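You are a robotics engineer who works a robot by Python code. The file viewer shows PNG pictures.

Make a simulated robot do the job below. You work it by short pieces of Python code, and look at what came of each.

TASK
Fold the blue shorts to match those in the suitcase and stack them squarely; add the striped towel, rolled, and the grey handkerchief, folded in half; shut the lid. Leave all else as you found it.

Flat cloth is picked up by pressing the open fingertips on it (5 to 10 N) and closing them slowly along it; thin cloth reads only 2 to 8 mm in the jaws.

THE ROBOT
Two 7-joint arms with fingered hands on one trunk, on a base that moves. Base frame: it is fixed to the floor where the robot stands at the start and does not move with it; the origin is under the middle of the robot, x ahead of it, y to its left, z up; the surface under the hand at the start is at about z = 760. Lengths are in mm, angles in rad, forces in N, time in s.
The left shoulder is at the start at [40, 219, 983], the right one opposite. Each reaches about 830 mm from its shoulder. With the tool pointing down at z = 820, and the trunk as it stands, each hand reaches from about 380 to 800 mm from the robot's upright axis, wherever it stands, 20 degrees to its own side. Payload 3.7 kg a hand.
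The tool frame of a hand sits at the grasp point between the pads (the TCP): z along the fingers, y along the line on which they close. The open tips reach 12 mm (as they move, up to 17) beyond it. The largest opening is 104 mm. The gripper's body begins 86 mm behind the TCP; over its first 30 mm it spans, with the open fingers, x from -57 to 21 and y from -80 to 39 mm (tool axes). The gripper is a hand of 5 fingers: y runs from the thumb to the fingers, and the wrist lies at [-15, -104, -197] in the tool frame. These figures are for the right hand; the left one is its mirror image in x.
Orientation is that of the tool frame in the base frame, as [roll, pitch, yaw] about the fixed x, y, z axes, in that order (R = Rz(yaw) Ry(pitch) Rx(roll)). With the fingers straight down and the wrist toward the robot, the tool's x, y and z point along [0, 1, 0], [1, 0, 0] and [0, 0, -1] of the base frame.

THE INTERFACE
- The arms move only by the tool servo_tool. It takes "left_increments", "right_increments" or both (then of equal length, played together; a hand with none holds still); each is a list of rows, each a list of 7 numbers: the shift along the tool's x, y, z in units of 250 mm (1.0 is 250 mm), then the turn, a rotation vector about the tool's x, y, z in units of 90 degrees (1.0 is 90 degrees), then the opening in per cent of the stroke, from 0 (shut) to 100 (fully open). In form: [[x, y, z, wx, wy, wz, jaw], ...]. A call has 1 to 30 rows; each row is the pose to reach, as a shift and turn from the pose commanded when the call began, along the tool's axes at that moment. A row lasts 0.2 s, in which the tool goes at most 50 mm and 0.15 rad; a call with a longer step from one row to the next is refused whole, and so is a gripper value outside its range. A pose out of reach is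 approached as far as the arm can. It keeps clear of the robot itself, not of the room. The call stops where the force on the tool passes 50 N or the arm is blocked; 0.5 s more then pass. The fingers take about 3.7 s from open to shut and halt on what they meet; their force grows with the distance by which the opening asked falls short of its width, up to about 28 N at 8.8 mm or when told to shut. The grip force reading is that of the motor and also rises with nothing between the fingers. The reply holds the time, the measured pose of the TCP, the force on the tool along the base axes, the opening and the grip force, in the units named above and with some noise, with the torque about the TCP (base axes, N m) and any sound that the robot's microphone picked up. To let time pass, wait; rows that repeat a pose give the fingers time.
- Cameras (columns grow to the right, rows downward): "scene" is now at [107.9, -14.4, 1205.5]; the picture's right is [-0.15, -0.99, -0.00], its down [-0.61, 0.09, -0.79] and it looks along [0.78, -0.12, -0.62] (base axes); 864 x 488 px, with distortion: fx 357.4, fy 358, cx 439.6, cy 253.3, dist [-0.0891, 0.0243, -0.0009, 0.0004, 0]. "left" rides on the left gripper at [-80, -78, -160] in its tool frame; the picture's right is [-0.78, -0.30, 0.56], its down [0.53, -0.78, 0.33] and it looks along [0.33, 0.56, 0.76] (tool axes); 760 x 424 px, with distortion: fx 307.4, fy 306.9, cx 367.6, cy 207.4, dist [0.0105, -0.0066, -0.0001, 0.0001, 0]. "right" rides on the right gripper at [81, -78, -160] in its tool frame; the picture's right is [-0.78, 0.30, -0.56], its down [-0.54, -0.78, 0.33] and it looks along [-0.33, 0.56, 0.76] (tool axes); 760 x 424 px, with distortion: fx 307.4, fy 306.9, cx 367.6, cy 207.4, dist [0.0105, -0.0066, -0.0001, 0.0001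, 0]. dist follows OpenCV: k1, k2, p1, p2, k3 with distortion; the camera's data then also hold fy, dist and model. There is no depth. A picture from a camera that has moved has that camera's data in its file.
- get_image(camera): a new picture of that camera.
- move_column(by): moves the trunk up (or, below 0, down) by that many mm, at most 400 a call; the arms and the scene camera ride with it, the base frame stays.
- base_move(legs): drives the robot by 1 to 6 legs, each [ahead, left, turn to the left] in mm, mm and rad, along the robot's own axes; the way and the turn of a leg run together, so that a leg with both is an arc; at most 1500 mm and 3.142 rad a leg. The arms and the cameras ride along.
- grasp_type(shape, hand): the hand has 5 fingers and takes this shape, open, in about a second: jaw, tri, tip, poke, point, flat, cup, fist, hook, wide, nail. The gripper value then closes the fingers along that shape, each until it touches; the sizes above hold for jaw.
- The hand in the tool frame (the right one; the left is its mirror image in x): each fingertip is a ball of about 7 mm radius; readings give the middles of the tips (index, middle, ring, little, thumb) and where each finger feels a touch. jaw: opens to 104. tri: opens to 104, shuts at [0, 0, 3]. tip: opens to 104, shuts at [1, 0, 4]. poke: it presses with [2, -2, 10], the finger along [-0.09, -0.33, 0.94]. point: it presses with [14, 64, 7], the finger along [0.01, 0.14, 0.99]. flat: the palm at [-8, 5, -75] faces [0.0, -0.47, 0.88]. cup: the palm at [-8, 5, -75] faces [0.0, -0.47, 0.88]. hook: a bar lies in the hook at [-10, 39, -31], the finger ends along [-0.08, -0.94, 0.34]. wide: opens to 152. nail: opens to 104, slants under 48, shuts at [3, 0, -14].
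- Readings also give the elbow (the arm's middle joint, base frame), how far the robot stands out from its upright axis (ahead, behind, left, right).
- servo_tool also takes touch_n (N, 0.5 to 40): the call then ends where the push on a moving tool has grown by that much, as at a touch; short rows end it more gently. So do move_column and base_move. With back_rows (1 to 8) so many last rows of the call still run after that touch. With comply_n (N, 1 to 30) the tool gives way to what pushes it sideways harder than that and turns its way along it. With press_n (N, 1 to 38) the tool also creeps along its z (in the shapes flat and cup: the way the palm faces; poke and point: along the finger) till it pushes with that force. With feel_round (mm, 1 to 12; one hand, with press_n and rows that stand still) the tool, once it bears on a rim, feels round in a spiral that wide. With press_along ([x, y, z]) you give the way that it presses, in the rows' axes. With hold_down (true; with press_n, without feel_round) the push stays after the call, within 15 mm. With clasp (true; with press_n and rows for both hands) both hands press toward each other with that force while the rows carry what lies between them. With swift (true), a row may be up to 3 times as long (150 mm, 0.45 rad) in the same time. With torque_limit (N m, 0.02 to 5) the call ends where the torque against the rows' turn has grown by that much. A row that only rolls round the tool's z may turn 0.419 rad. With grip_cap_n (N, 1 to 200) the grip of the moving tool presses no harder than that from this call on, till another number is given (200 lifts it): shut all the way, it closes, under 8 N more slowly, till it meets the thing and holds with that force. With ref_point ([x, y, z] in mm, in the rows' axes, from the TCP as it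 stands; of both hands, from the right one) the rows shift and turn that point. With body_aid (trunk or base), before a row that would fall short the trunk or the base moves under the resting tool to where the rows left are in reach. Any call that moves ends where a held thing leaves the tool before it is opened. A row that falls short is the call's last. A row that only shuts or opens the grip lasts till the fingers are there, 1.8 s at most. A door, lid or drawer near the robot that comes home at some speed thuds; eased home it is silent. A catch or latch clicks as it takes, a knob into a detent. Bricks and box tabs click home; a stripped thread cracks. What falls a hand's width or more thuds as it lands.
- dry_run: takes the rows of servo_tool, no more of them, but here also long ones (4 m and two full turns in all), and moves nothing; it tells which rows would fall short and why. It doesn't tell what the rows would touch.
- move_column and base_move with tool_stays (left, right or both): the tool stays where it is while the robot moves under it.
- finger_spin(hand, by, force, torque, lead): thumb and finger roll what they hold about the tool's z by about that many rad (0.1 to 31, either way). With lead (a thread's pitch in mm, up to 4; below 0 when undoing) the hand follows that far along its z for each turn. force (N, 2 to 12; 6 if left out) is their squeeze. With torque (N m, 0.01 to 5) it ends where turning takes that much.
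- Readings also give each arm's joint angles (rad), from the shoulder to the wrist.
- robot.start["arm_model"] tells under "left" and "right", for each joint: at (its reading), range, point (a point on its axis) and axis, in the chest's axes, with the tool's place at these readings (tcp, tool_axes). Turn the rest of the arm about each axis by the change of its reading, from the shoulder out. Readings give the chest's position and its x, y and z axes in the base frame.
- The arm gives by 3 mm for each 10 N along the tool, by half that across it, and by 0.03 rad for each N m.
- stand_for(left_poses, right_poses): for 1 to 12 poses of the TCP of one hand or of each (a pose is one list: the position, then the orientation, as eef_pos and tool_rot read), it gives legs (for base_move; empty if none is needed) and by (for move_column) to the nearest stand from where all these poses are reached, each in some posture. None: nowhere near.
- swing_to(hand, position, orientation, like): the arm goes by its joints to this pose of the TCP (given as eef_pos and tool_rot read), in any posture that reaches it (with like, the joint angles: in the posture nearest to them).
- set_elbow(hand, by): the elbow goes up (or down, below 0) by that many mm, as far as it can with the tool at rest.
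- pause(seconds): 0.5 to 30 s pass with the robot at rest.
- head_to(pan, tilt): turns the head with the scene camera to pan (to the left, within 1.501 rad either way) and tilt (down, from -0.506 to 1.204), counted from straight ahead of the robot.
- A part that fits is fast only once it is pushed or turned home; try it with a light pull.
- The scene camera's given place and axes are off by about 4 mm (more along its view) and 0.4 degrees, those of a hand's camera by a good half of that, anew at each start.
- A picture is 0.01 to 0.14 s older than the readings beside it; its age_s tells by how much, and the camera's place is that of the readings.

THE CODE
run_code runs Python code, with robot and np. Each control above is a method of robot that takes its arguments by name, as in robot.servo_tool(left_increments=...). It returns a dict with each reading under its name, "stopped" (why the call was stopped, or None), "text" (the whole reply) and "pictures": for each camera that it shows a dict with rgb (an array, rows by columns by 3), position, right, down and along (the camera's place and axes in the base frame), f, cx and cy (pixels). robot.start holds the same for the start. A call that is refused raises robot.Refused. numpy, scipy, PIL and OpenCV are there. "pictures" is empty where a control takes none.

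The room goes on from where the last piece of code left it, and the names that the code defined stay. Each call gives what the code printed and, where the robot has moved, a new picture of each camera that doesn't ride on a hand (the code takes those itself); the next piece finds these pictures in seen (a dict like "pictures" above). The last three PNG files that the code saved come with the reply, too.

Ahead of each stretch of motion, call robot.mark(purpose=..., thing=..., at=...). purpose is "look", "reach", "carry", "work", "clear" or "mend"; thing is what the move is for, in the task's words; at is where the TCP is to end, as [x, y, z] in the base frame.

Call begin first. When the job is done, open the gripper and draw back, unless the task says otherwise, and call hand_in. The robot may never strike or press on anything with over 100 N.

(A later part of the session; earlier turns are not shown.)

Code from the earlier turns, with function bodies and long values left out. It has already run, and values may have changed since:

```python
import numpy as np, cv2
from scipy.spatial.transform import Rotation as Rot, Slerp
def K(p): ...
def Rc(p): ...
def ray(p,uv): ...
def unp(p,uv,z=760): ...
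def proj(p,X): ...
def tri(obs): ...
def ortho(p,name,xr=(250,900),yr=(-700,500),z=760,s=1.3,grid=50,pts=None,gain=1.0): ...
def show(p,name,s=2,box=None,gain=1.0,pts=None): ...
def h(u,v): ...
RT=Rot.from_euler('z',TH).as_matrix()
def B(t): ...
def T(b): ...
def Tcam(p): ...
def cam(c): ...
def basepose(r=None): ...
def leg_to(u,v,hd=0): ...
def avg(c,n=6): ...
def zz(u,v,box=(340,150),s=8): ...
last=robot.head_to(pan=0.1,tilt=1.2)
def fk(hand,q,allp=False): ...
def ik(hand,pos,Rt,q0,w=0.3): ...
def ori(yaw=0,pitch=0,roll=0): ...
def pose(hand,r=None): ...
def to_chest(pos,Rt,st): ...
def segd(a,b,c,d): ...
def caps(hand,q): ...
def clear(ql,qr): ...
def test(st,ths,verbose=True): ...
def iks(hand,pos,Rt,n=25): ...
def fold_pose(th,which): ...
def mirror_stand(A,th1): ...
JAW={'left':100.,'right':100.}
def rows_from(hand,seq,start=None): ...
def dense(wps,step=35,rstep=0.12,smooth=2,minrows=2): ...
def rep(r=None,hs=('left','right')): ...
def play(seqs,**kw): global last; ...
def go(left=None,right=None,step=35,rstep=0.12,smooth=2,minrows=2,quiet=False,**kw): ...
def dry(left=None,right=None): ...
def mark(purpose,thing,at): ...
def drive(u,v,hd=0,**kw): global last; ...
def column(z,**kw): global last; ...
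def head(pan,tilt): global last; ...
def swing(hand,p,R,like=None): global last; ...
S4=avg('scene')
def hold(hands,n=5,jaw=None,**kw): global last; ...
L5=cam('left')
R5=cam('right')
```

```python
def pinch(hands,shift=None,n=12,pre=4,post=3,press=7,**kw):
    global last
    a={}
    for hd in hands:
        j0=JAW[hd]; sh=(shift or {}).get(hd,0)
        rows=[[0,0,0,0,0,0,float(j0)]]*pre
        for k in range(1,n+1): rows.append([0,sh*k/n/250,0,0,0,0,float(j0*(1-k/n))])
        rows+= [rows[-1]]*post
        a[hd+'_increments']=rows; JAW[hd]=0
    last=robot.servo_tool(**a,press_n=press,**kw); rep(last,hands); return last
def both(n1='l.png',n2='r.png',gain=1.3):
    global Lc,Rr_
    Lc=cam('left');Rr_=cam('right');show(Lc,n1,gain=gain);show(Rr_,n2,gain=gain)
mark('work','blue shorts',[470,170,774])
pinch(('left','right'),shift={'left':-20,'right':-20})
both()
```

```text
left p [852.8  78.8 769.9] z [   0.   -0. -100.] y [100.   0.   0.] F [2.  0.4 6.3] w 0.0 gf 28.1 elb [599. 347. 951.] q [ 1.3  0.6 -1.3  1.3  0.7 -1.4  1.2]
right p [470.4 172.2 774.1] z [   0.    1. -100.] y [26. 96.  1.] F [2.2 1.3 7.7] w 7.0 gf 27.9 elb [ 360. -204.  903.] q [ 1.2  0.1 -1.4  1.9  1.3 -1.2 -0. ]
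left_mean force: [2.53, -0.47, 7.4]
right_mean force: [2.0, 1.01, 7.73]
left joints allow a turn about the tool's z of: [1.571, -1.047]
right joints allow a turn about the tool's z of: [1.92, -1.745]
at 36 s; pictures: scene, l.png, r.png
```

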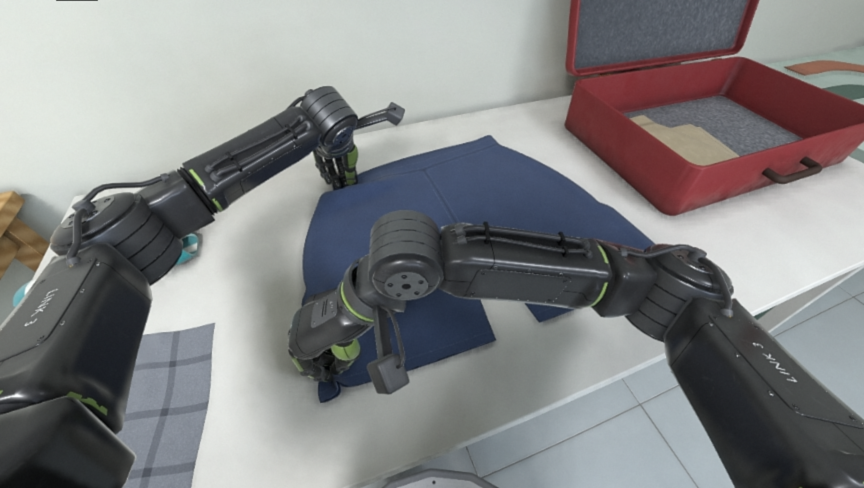

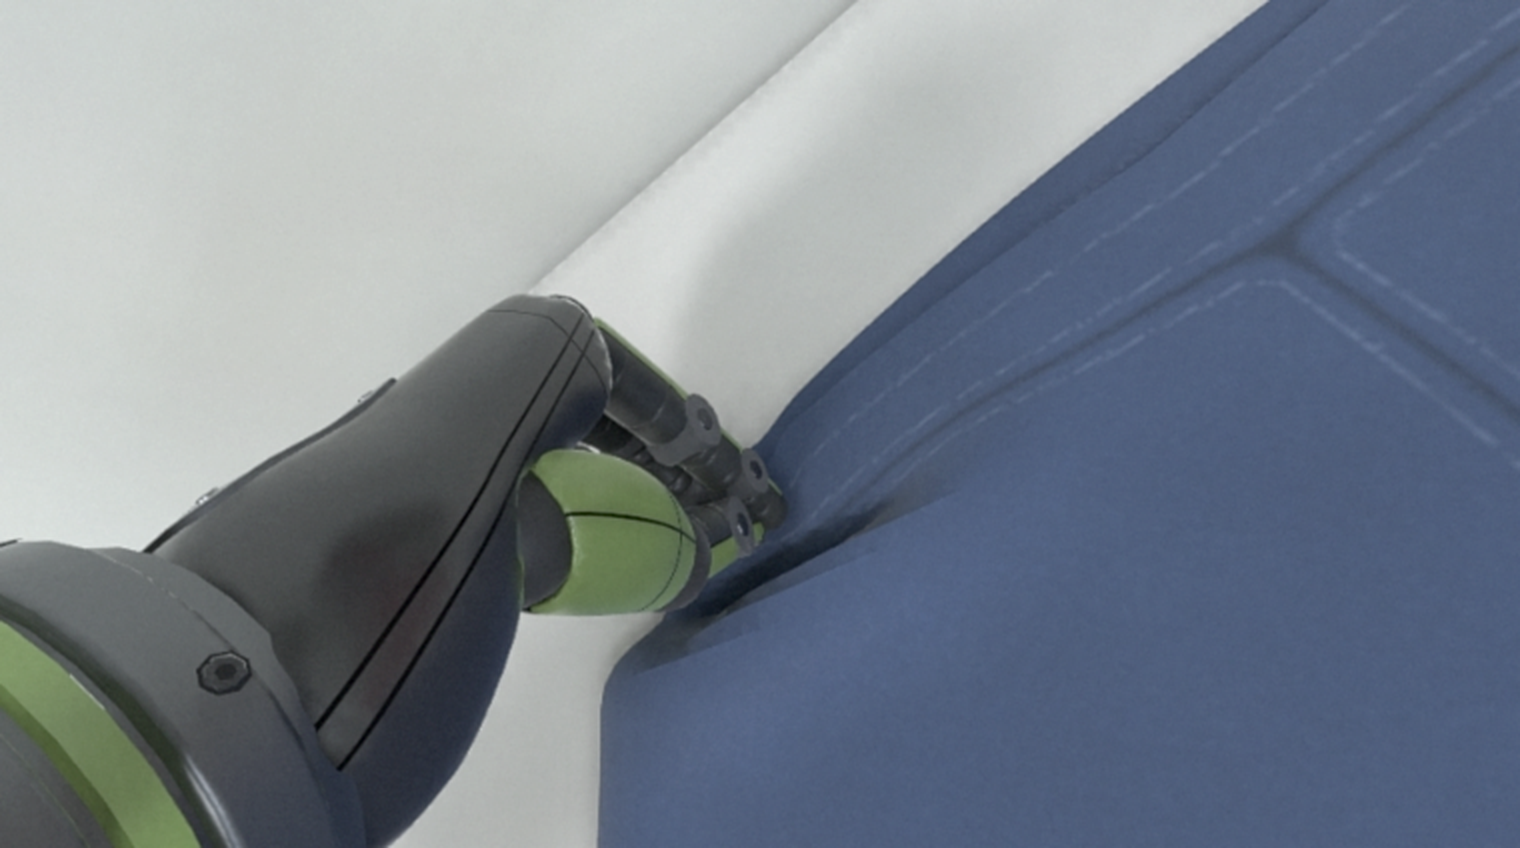

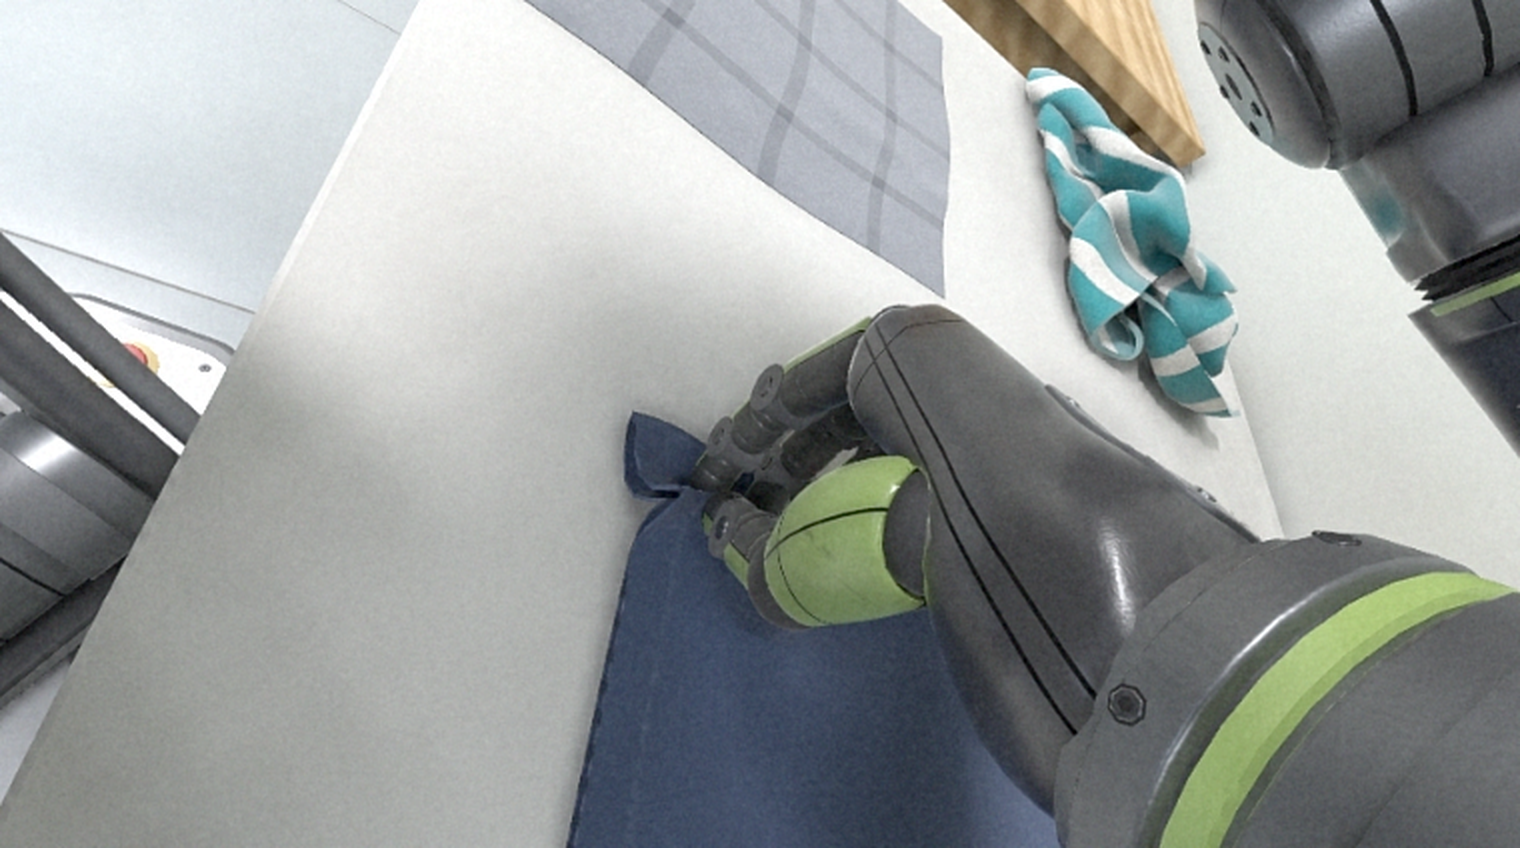

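```python
print(last['text'])
def cop(hd,r=None):
    r=r or last; R=Rot.from_euler('xyz',r[hd+'_tool_rot']).as_matrix()
    F=R.T@np.array(r[hd+'_wrist_force']);M=R.T@np.array(r[hd+'_ft_torque'])*1000
    return F, np.array([(11*F[0]-M[1])/F[2],(M[0]+11*F[1])/F[2]])
print(cop('left'),cop('right'))
```

```text
time_s: 35.5
left_eef_pos: [830.2, -210.4, 769.9]
left_tool_rot: [3.137, 0.004, 1.234]
left_wrist_force: [2.0, -0.3, 6.3]
left_mean force: [2.53, -0.47, 7.4]
left_ft_torque: [-0.01, -0.01, 0.01]
left_grip_width: 0.0
left_finger_force: 28.1
left_shape: jaw
left_fingertips: [[-7.1, 3.5, 4.5], [11.2, 2.3, 2.7], [28.7, -0.3, -0.8], [43.1, 1.6, -12.1], [1.8, 1.8, 1.3]]
left_joint angles: [1.33, 0.585, -1.293, 1.272, 0.747, -1.358, 1.157]
left_elbow: [680.0, 127.0, 951.0]
right_eef_pos: [500.9, 5.3, 774.1]
right_tool_rot: [3.133, 0.002, 2.536]
right_wrist_force: [2.5, 0.5, 7.7]
right_mean force: [2.0, 1.01, 7.73]
right_ft_torque: [0.02, 0.03, 0.02]
right_grip_width: 7.0
right_finger_force: 27.9
right_shape: jaw
right_fingertips: [[9.1, 12.0, 4.6], [-11.5, 10.2, 3.0], [-28.0, 8.3, 0.0], [-42.8, 9.7, -12.0], [1.8, 2.1, -1.8]]
right_joint angles: [1.211, 0.07, -1.388, 1.899, 1.274, -1.169, -0.007]
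right_elbow: [270.9, -312.0, 903.0]
left joints allow a turn about the tool's z of: [1.571, -1.047]
right joints allow a turn about the tool's z of: [1.92, -1.745]
trunk travel left (down, up): [-248.0, 224.0]
robot x, y, heading: [195.4, 82.9, -0.8]
stands out: [700.0, 420.0, 450.0, 280.0]
chest position: [195.5, 85.0, 1010.7]
chest axes: [[0.6973, -0.7168, -0.0012], [0.7168, 0.6973, -0.0012], [0.0017, 0.0, 1.0]]
head pan, tilt: [0.101, 0.85]
(array([ 0.4,  2. , -6.3]), array([-1.6, -1.5])) (array([-1.8,  1.9, -7.7]), array([ 7.3, -2.8]))
at 36 s; pictures: none, as the robot has not moved
```

```python
mark('mend','blue shorts',[872,79,771])
n=10
rows=[[0,20*k/n/250,0,0,0,0,45*k/n] for k in range(1,n+1)]
last=robot.servo_tool(left_increments=rows,press_n=5);JAW['left']=45;rep(last,('left',));print(cop('left'),last['left_fingertips'])
p,R=pose('left')
rv=Rot.from_matrix(R.T@ori(0,-3)).as_rotvec()/(np.pi/2)
rows=[[0,0,0,*map(float,rv*min(1,k/2)),45] for k in range(1,8)]
last=robot.servo_tool(left_increments=rows,press_n=8);rep(last,('left',));print(cop('left'),last['left_fingertips'])
both()
```

```text
left p [871.4  78.9 768.9] z [   0.   -0. -100.] y [100.   0.   0.] F [0.7 0.1 5.7] w 42.4 gf 0.1 elb [599. 335. 952.] q [ 1.3  0.5 -1.3  1.2  0.8 -1.3  1.1]
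left joints allow a turn about the tool's z of: [1.396, -0.873]
(array([ 0.1,  0.7, -5.7]), array([  4. , -10.3])) [[-6.2, 29.9, 3.6], [11.1, 27.0, 3.3], [28.2, 30.2, 0.3], [42.7, 31.8, -13.0], [-0.4, -26.4, 3.0]]
left p [872.9  78.4 769.4] z [  -4.   -0. -100.] y [100.   0.  -4.] F [ 2.3 -0.3  8. ] w 29.7 gf 1.5 elb [600. 327. 955.] q [ 1.4  0.5 -1.3  1.1  0.8 -1.3  1. ]
left_mean force: [1.46, -0.67, 7.44]
right_mean force: [-0.67, 0.55, 8.83]
left joints allow a turn about the tool's z of: [1.396, -0.873]
(array([-0.3,  2. , -8.1]), array([13.2, 11.2])) [[-5.8, 21.0, 4.2], [10.6, 21.2, 2.5], [27.7, 17.6, 0.8], [41.7, 19.1, -12.0], [0.6, -23.6, 2.2]]
at 40 s; pictures: scene, l.png, r.png
```

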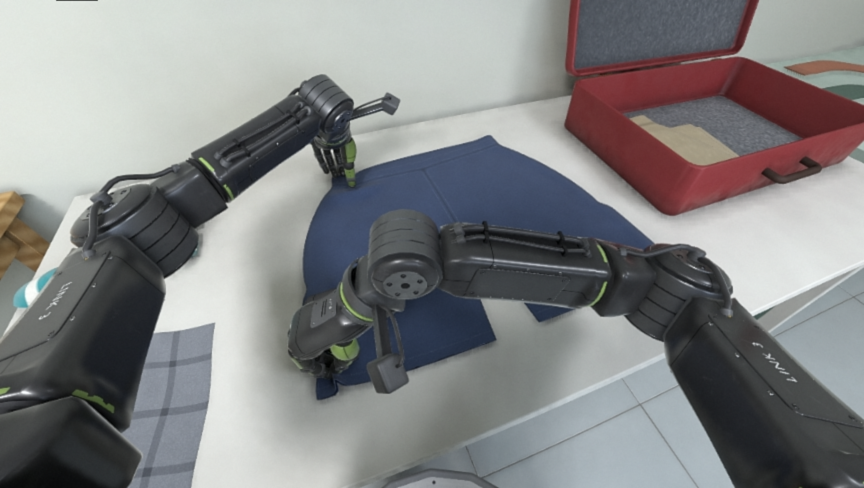

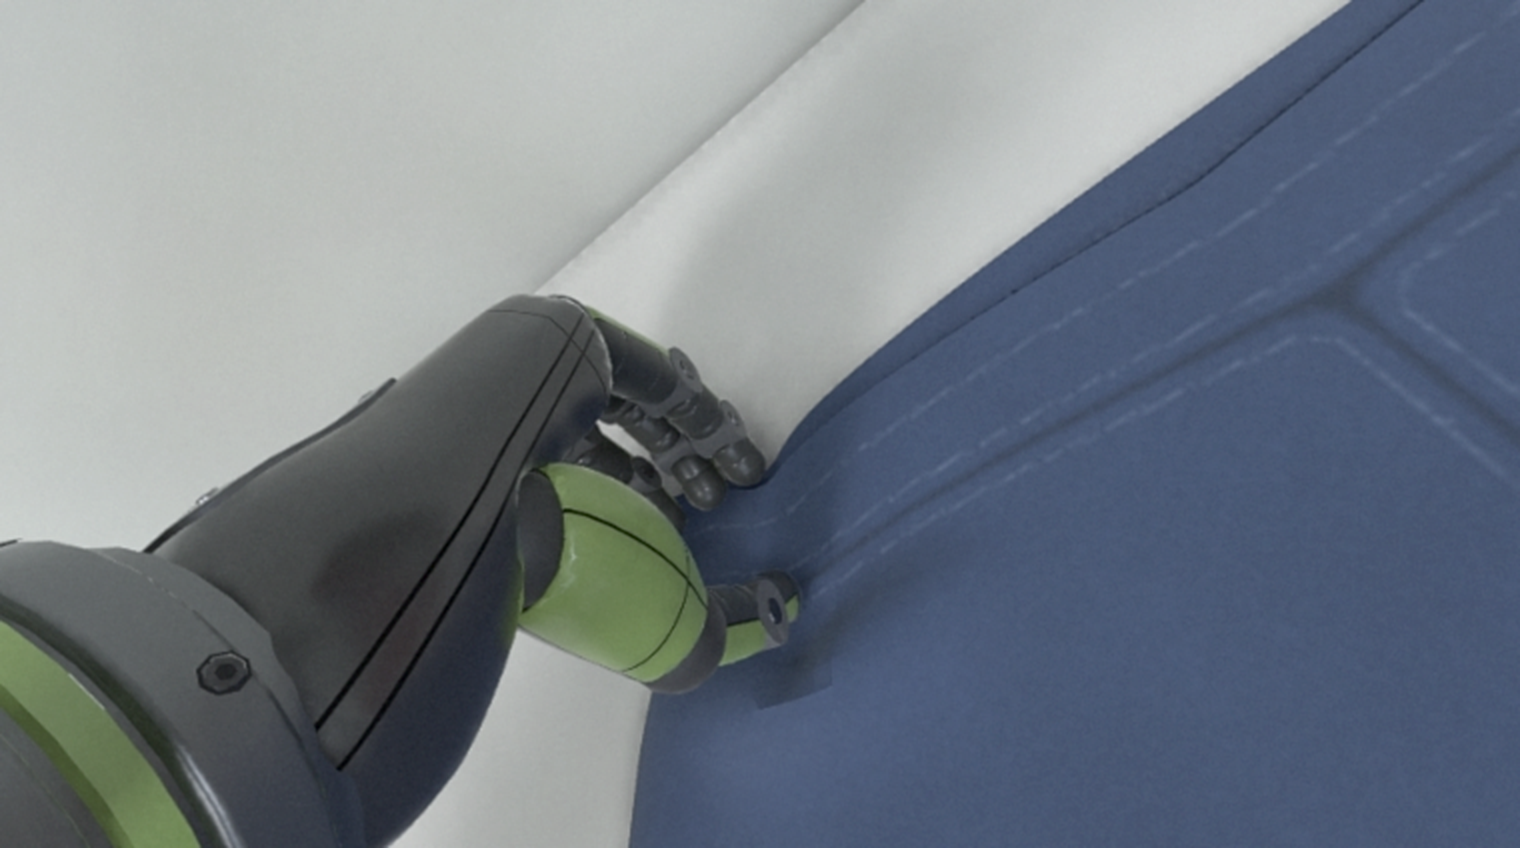

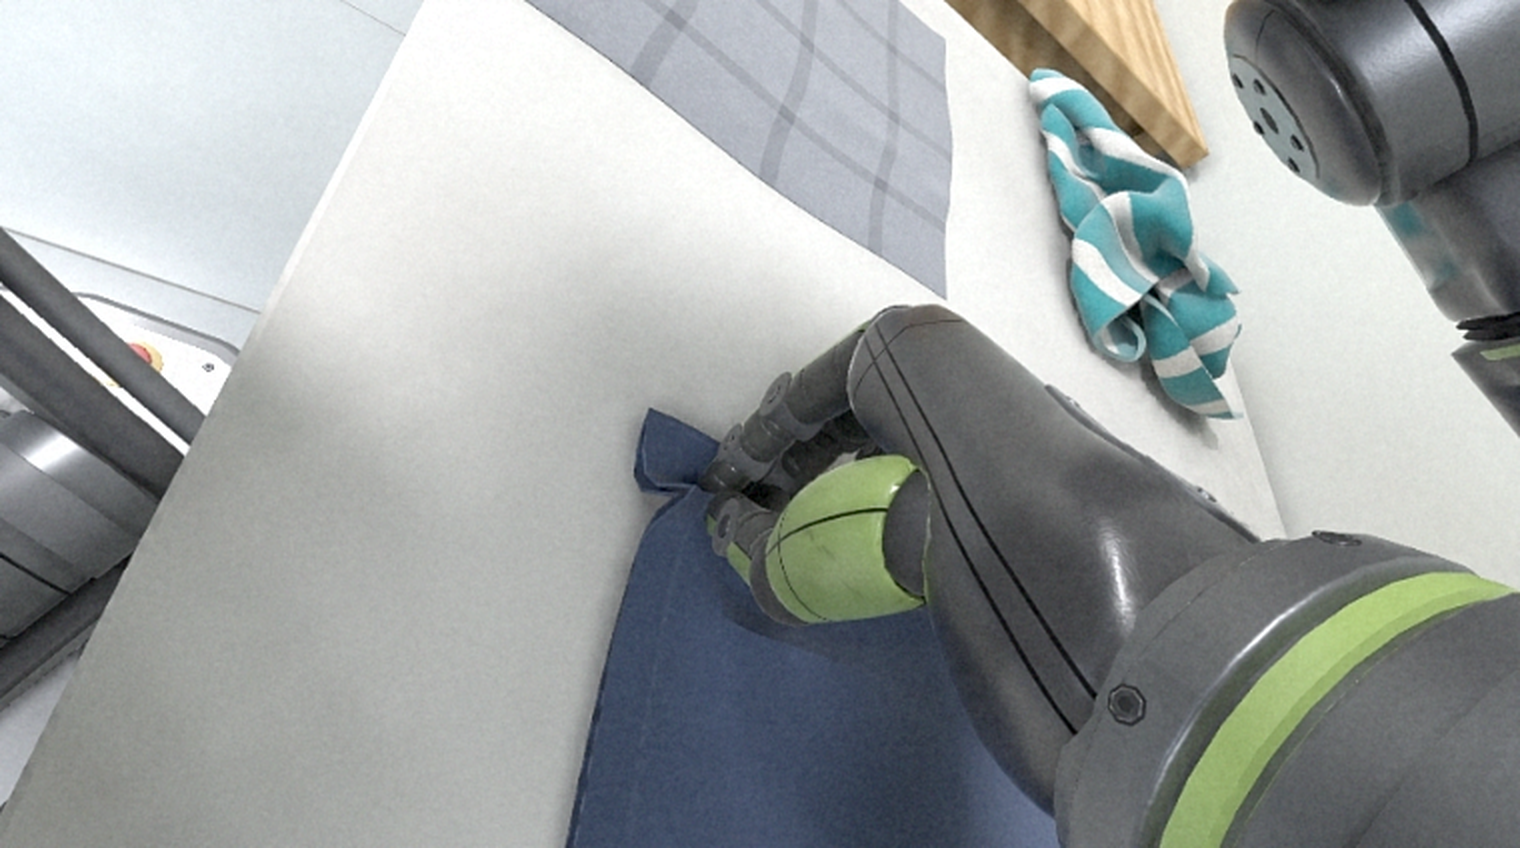

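```python
mark('work','blue shorts',[860,79,769])
JAW['left']=32
pinch(('left',),shift={'left':-12},n=9,pre=0,press=7);print(cop('left'),last['left_fingertips'])
both()
```

```text
left p [859.   76.9 768.7] z [  -5.   -1. -100.] y [100.   0.  -5.] F [-1.   1.4 11.5] w 4.1 gf 27.9 elb [600. 335. 952.] q [ 1.3  0.5 -1.3  1.2  0.8 -1.4  1.1]
left_mean force: [-0.06, -0.68, 6.58]
right_mean force: [-0.43, 0.73, 8.58]
left joints allow a turn about the tool's z of: [1.396, -0.873]
(array([  1.4,  -1.6, -11.4]), array([0.8, 4.5])) [[-4.4, 8.0, 4.5], [12.3, 8.0, 1.0], [28.1, 3.2, 0.0], [43.6, 5.9, -11.8], [3.5, 7.2, -4.2]]
at 43 s; pictures: scene, l.png, r.png
```

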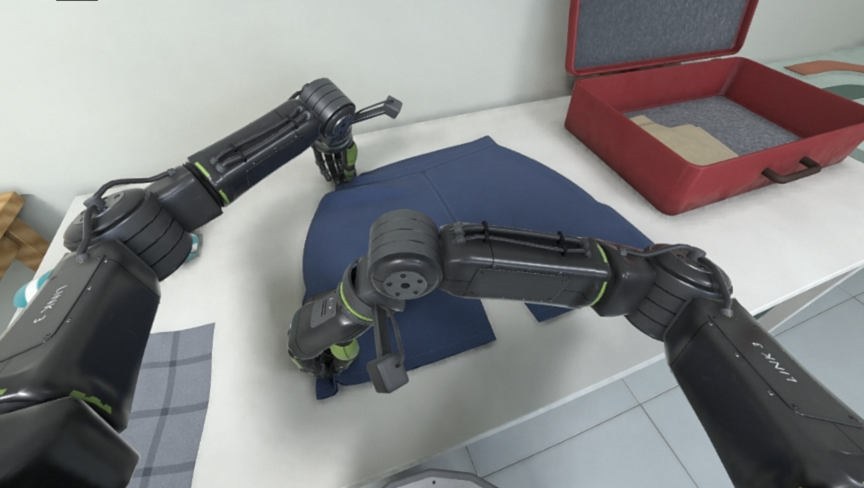

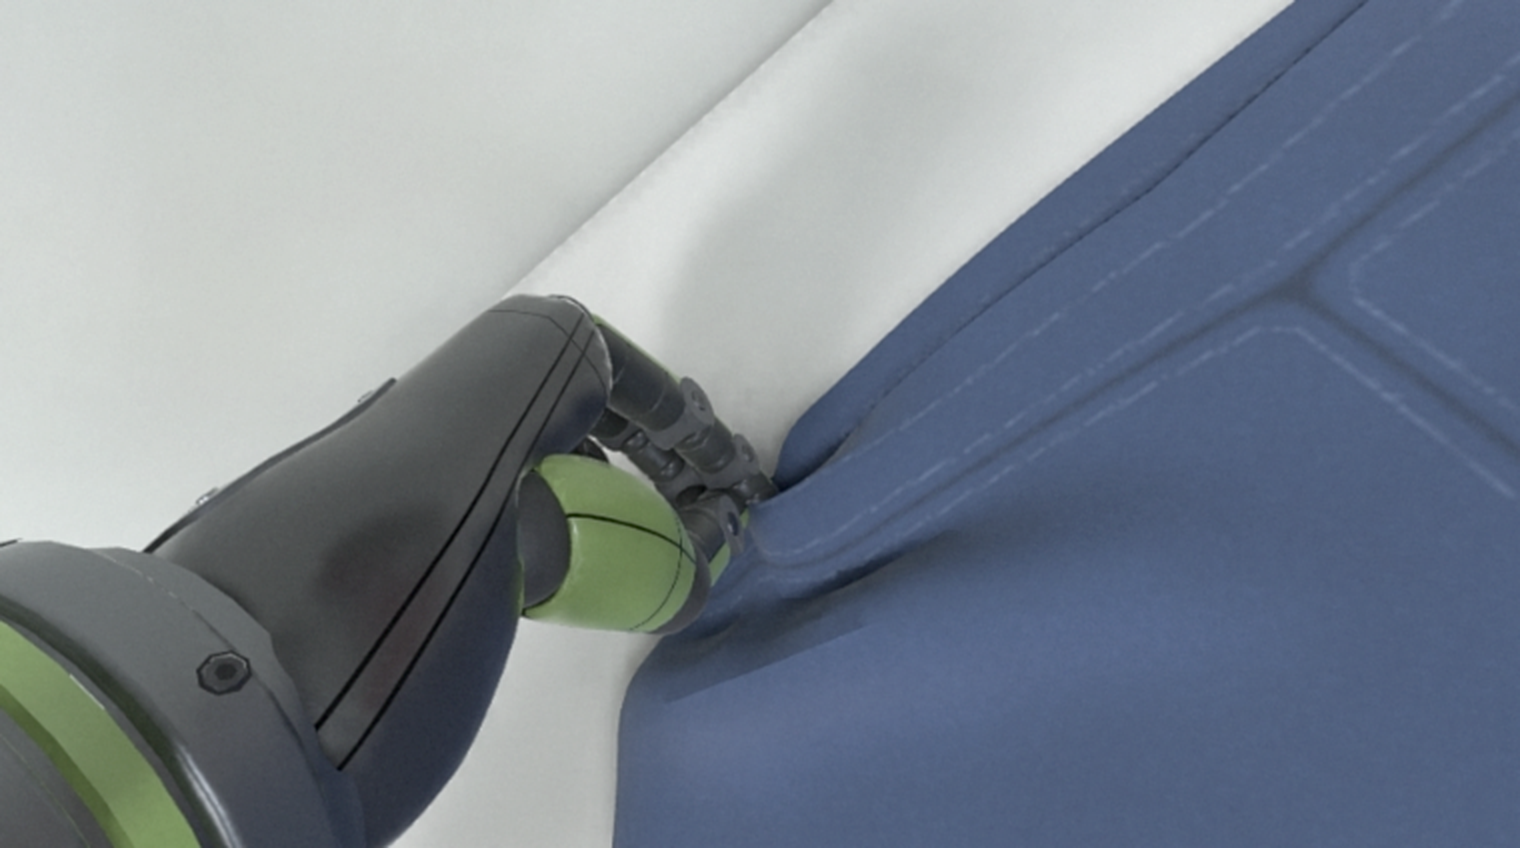

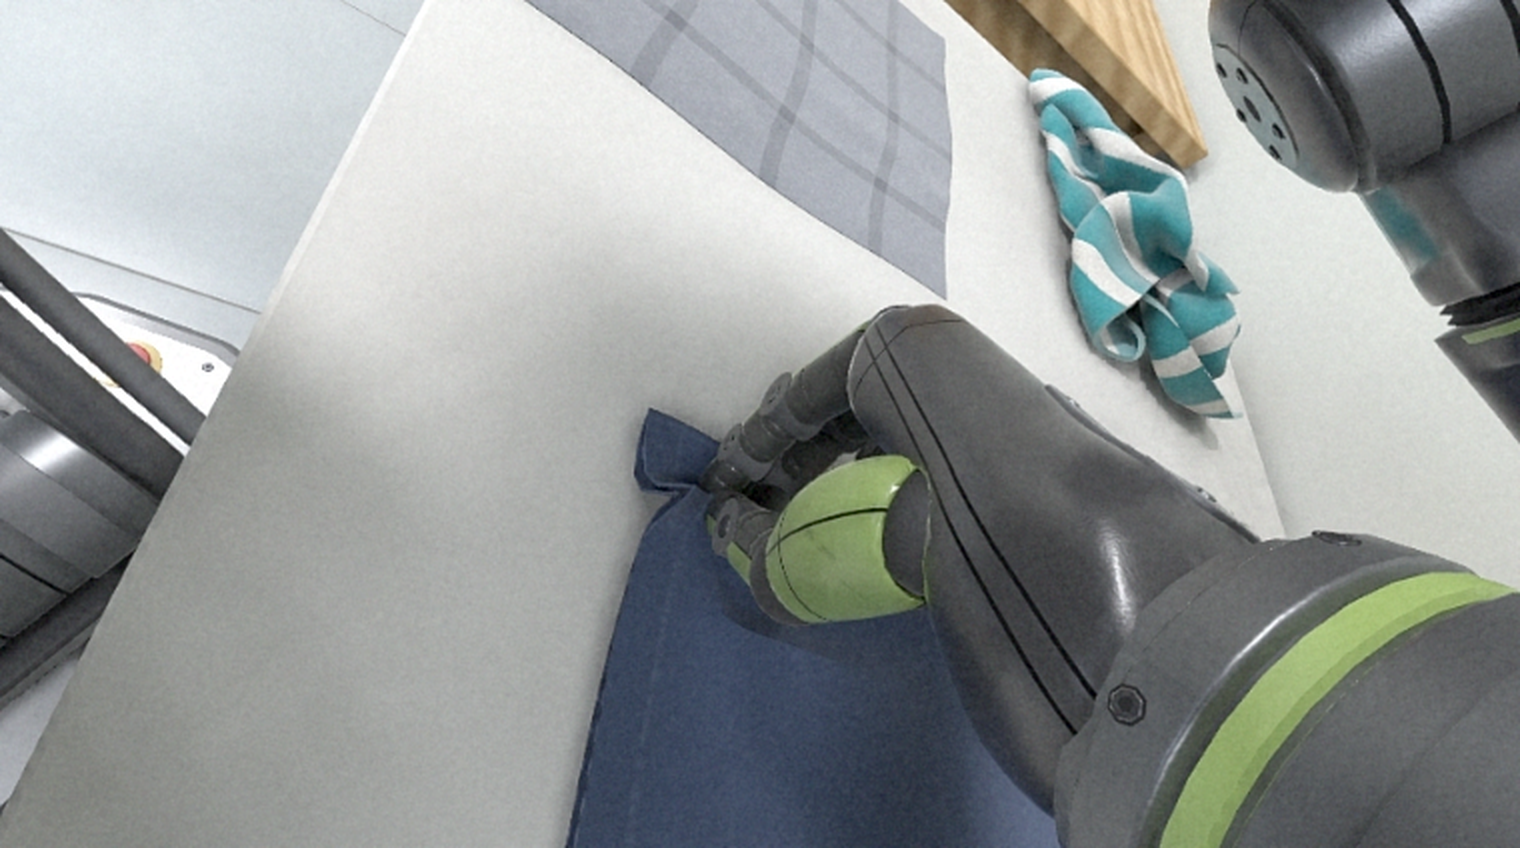

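```python
mark('work','blue shorts',[472,165,815])
go(left=[([880,76,800],ori(0,-1,2),0)],right=[([472,166,815],ori(75,0,2),0)],step=10)
print(last['left_fingertips'],last['right_fingertips'])
both()
```

```text
left p [880.4  77.6 795. ] z [  -2.    4. -100.] y [100.  -0.  -2.] F [-0.4 -0.4  0. ] w 0.8 gf 28.5 elb [602. 318. 968.] q [ 1.4  0.5 -1.3  1.1  0.8 -1.4  1. ]
right p [473.  164.9 810.7] z [  -0.    3. -100.] y [26. 97.  2.] F [ 0.2  0.3 -0.3] w 4.1 gf 27.5 elb [ 364. -210.  920.] q [ 1.3  0.1 -1.3  1.9  1.4 -1.2 -0. ]
left joints allow a turn about the tool's z of: [1.222, -0.873]
right joints allow a turn about the tool's z of: [2.094, -1.745]
[[-6.4, 8.2, 4.0], [12.0, 8.3, 2.3], [27.9, 1.7, 1.0], [43.3, 3.8, -12.6], [2.6, 8.0, -4.3]] [[4.2, 13.5, 5.3], [-11.5, 9.2, 3.1], [-28.7, 5.9, 1.0], [-41.3, 7.6, -11.7], [0.0, 2.9, -1.0]]
at 45 s; pictures: scene, l.png, r.png
```

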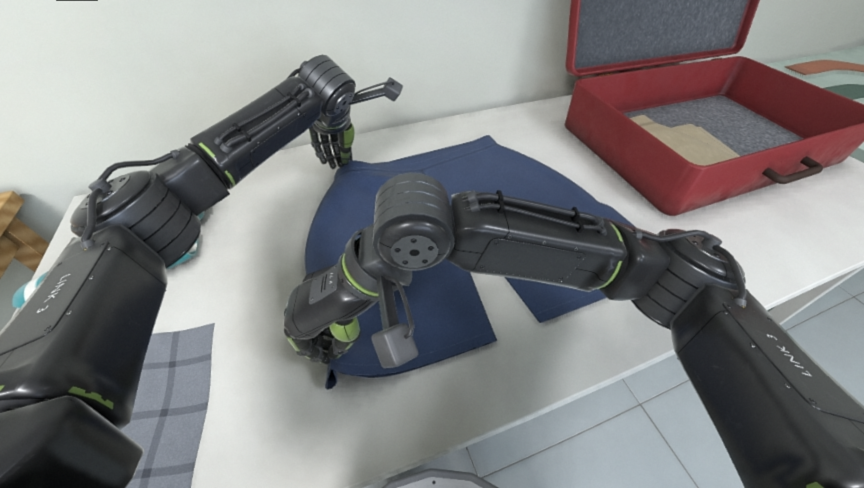

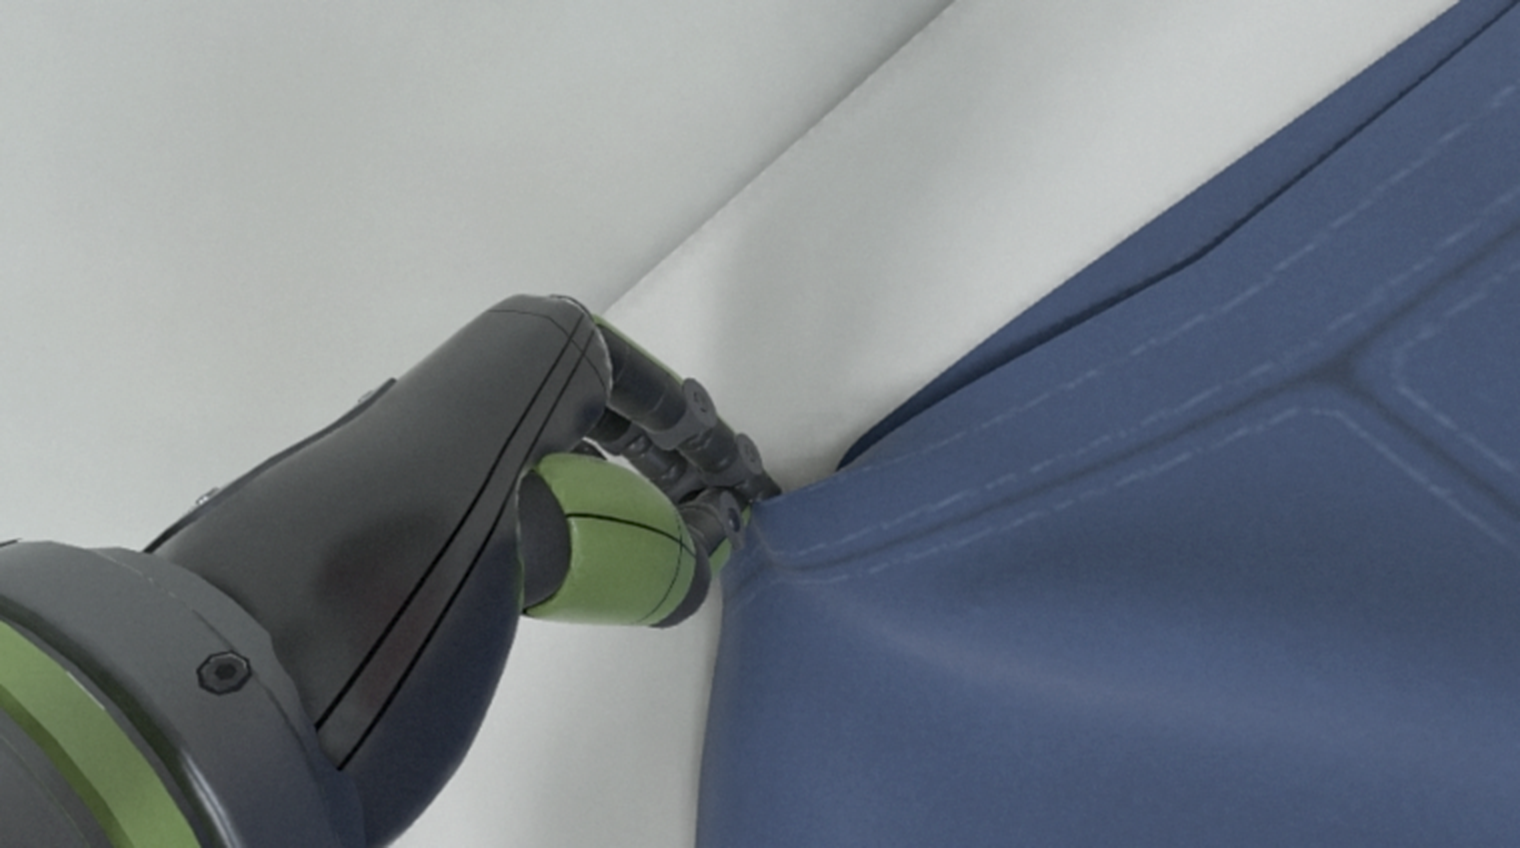

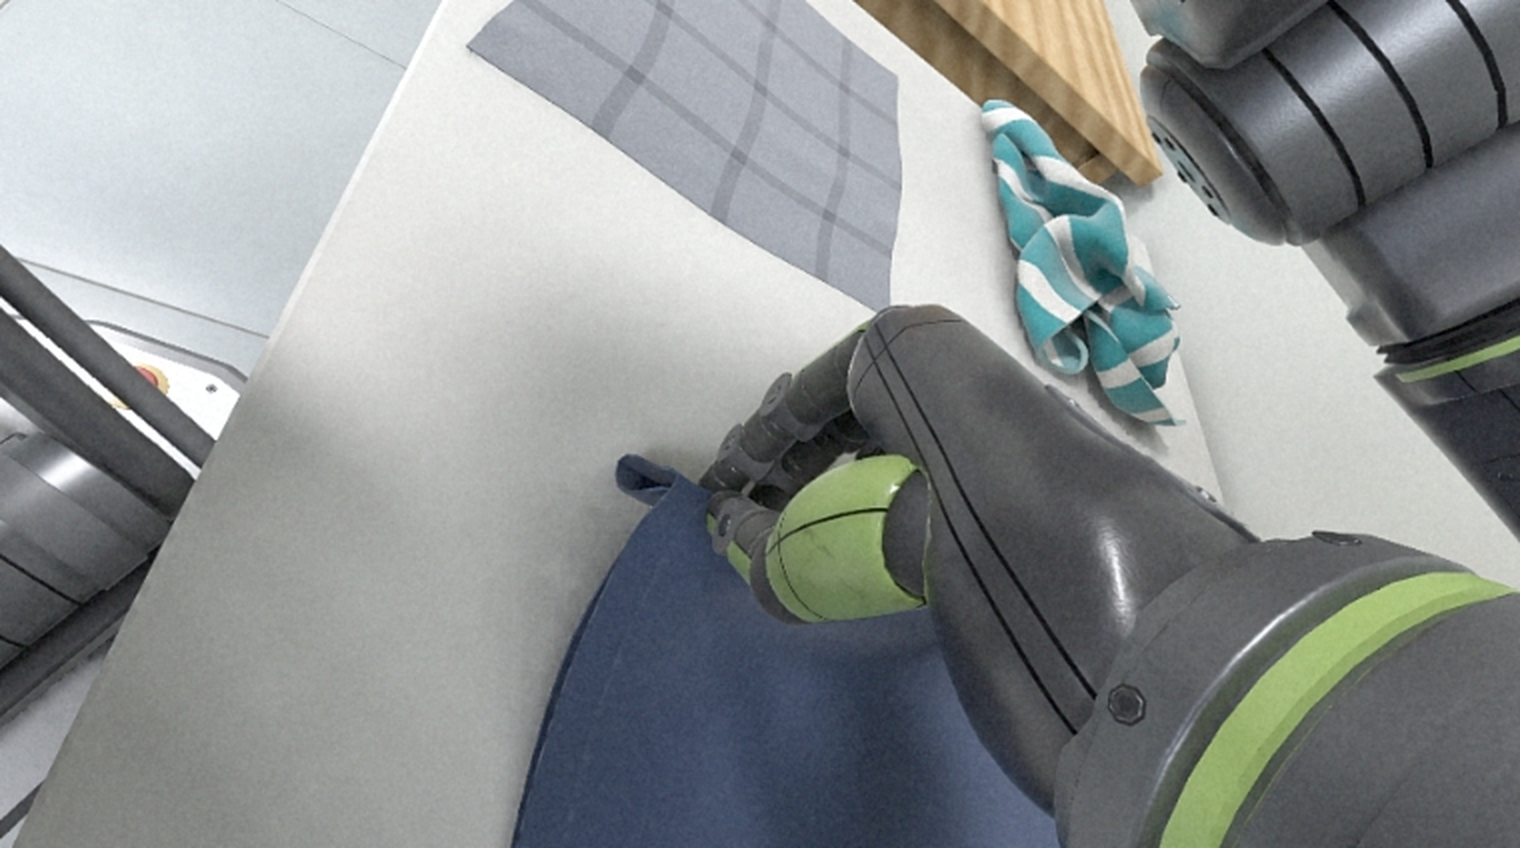

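```python
Lw=[([884,66,832],ori(0,0,5),0),([884,40,872],ori(0,0,10),0)]
Rw=[([475,150,872],ori(75,0,5),0),([475,106,940],ori(75,0,10),0)]
dry(left=Lw,right=Rw)
mark('work','blue shorts',[475,106,940])
go(left=Lw,right=Rw,step=20)
both()
```

```text
every row is in reach
left fingertips at the last pose, as now bent (base frame): [[852.0, -266.0, 867.0], [858.0, -249.0, 871.0], [858.0, -232.0, 877.0], [864.0, -221.0, 891.0], [855.0, -259.0, 875.0]]
right fingertips at the last pose, as now bent (base frame): [[487.0, -45.0, 937.0], [498.0, -57.0, 938.0], [510.0, -69.0, 939.0], [522.0, -77.0, 951.0], [485.0, -56.0, 942.0]]
left p [883.7  39.2 872.1] z [ -0.  18. -98.] y [100.  -0.  -0.] F [-0.2 -0.1  0.1] w 0.0 gf 27.8 elb [ 595.  244. 1017.] q [ 1.6  0.3 -1.3  0.8  0.8 -1.5  0.9]
right p [474.8 105.9 939.8] z [ -0.  17. -98.] y [26. 95. 17.] F [ 0.8  0.5 -0.5] w 3.8 gf 28.1 elb [ 348. -254.  962.] q [ 1.4  0.2 -1.   1.9  1.7 -1.3 -0.1]
left joints allow a turn about the tool's z of: [1.047, -0.349]
right joints allow a turn about the tool's z of: [3.142, -2.793]
at 48 s; pictures: scene, l.png, r.png
```

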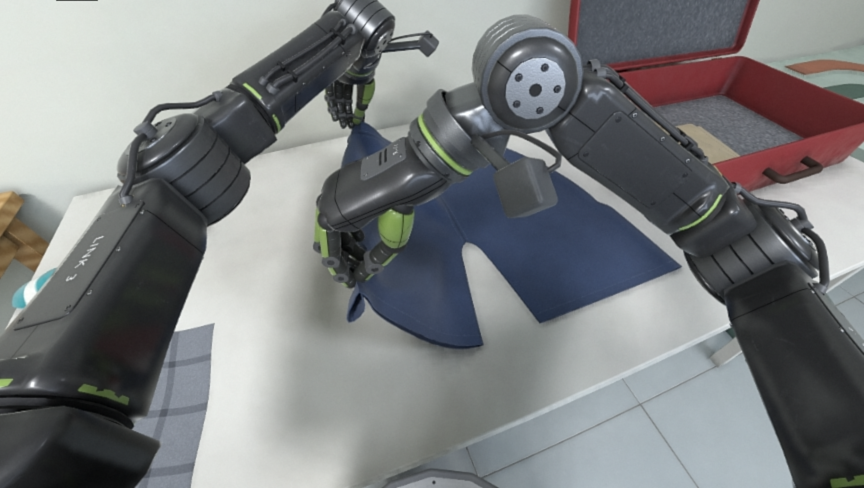

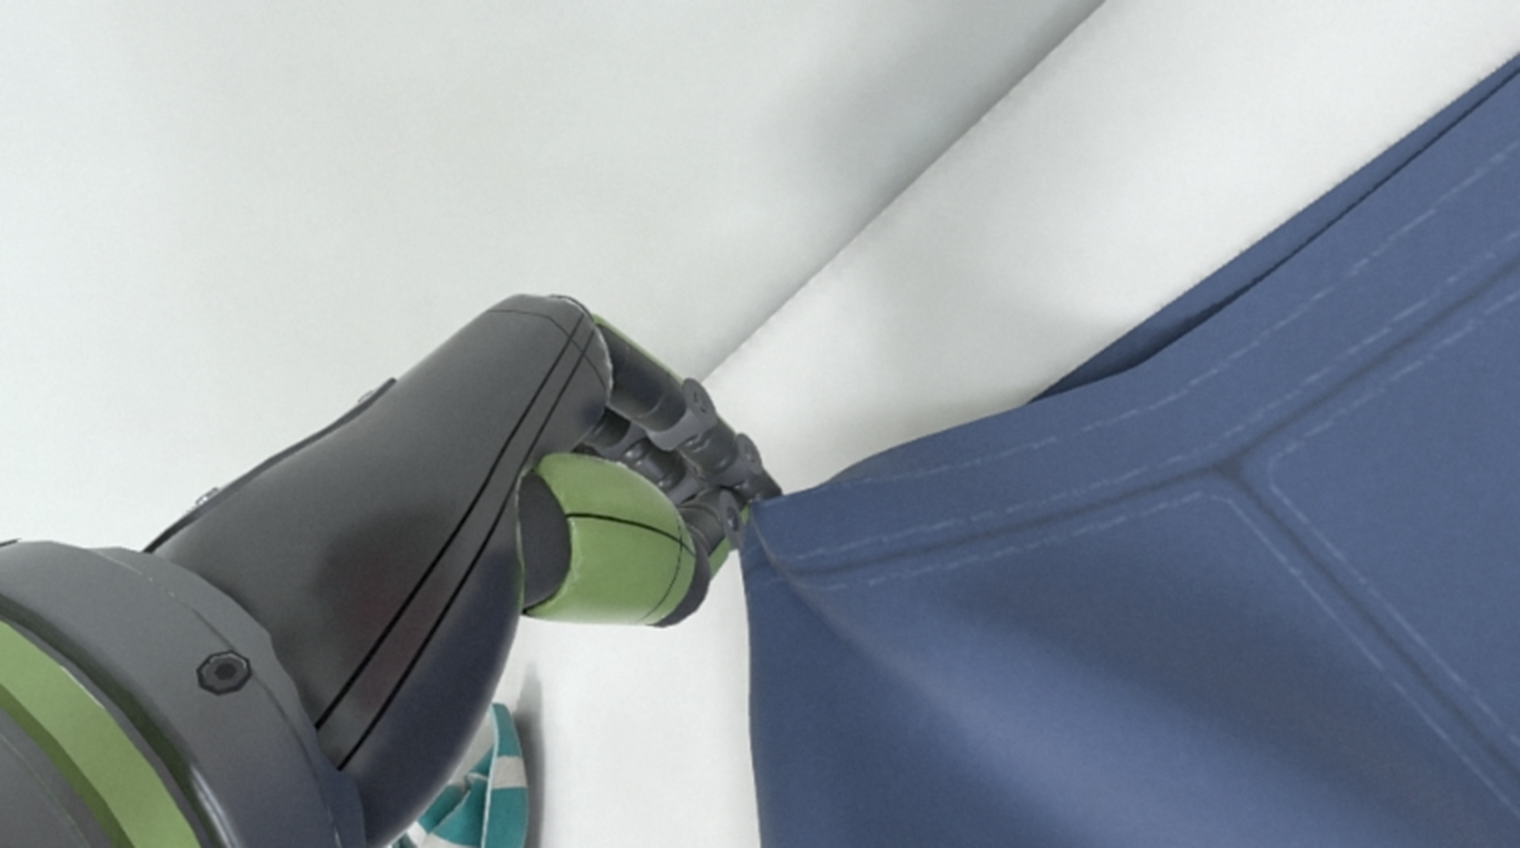

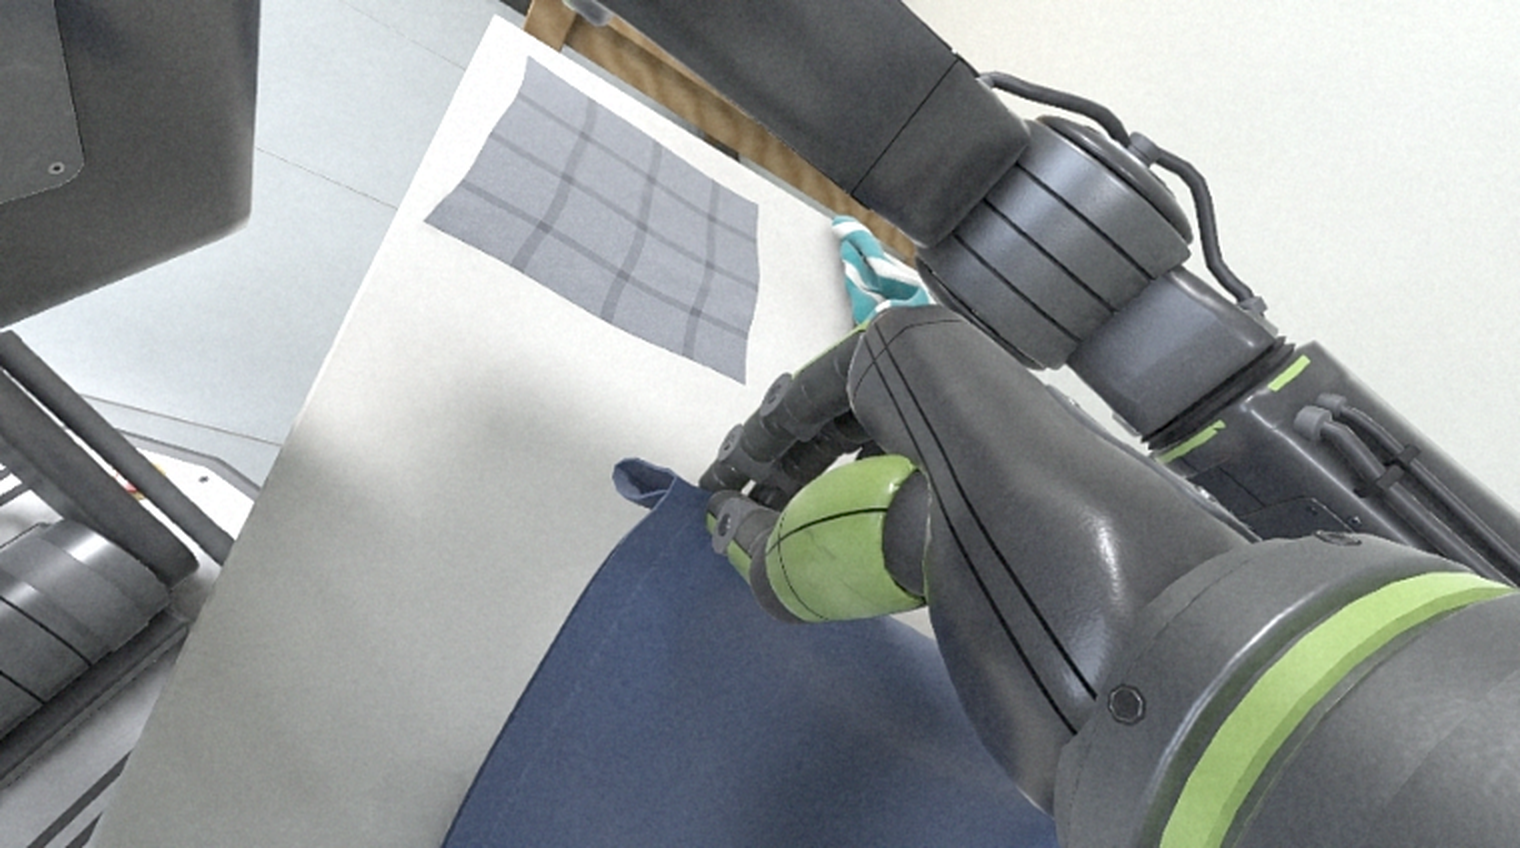

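```python
def stand_for_pair(n1,f1,hn='right',hf='left'):
    n0,f0=pose(hn)[0][:2],pose(hf)[0][:2];n1=np.array(n1,float);f1=np.array(f1,float)
    a=np.arctan2(*(f1-n1)[::-1])-np.arctan2(*(f0-n0)[::-1]);R=np.array([[np.cos(a),-np.sin(a)],[np.sin(a),np.cos(a)]])
    u,v,hd=basepose(); b=R@(np.array([u,v])-(n0+f0)/2)+(n1+f1)/2
    return b[0],b[1],np.degrees(hd+a)
st=stand_for_pair([475,-262],[884,-200]);print(st)
mark('work','blue shorts',[475,-262,940])
drive(*st);rep()
both()
```

```text
(np.float64(160.26978853947583), np.float64(-324.03956151368834), np.float64(-8.461774758866369))
base 161.7 -320.5 -8.2 None
left p [ 886.7 -194.5  871.8] z [ -6.  17. -98.] y [95. 31. -0.] F [-0.2 -0.3  0.3] w 0.0 gf 28.0 elb [ 550.  -90. 1017.] q [ 1.6  0.3 -1.3  0.8  0.8 -1.5  0.9]
right p [ 477.6 -257.7  939.9] z [ -6.  17. -98.] y [-5. 98. 17.] F [ 0.6  0.2 -0.8] w 3.8 gf 27.8 elb [ 468. -638.  962.] q [ 1.4  0.2 -1.   1.9  1.7 -1.3 -0.1]
at 51 s; pictures: scene, l.png, r.png
```

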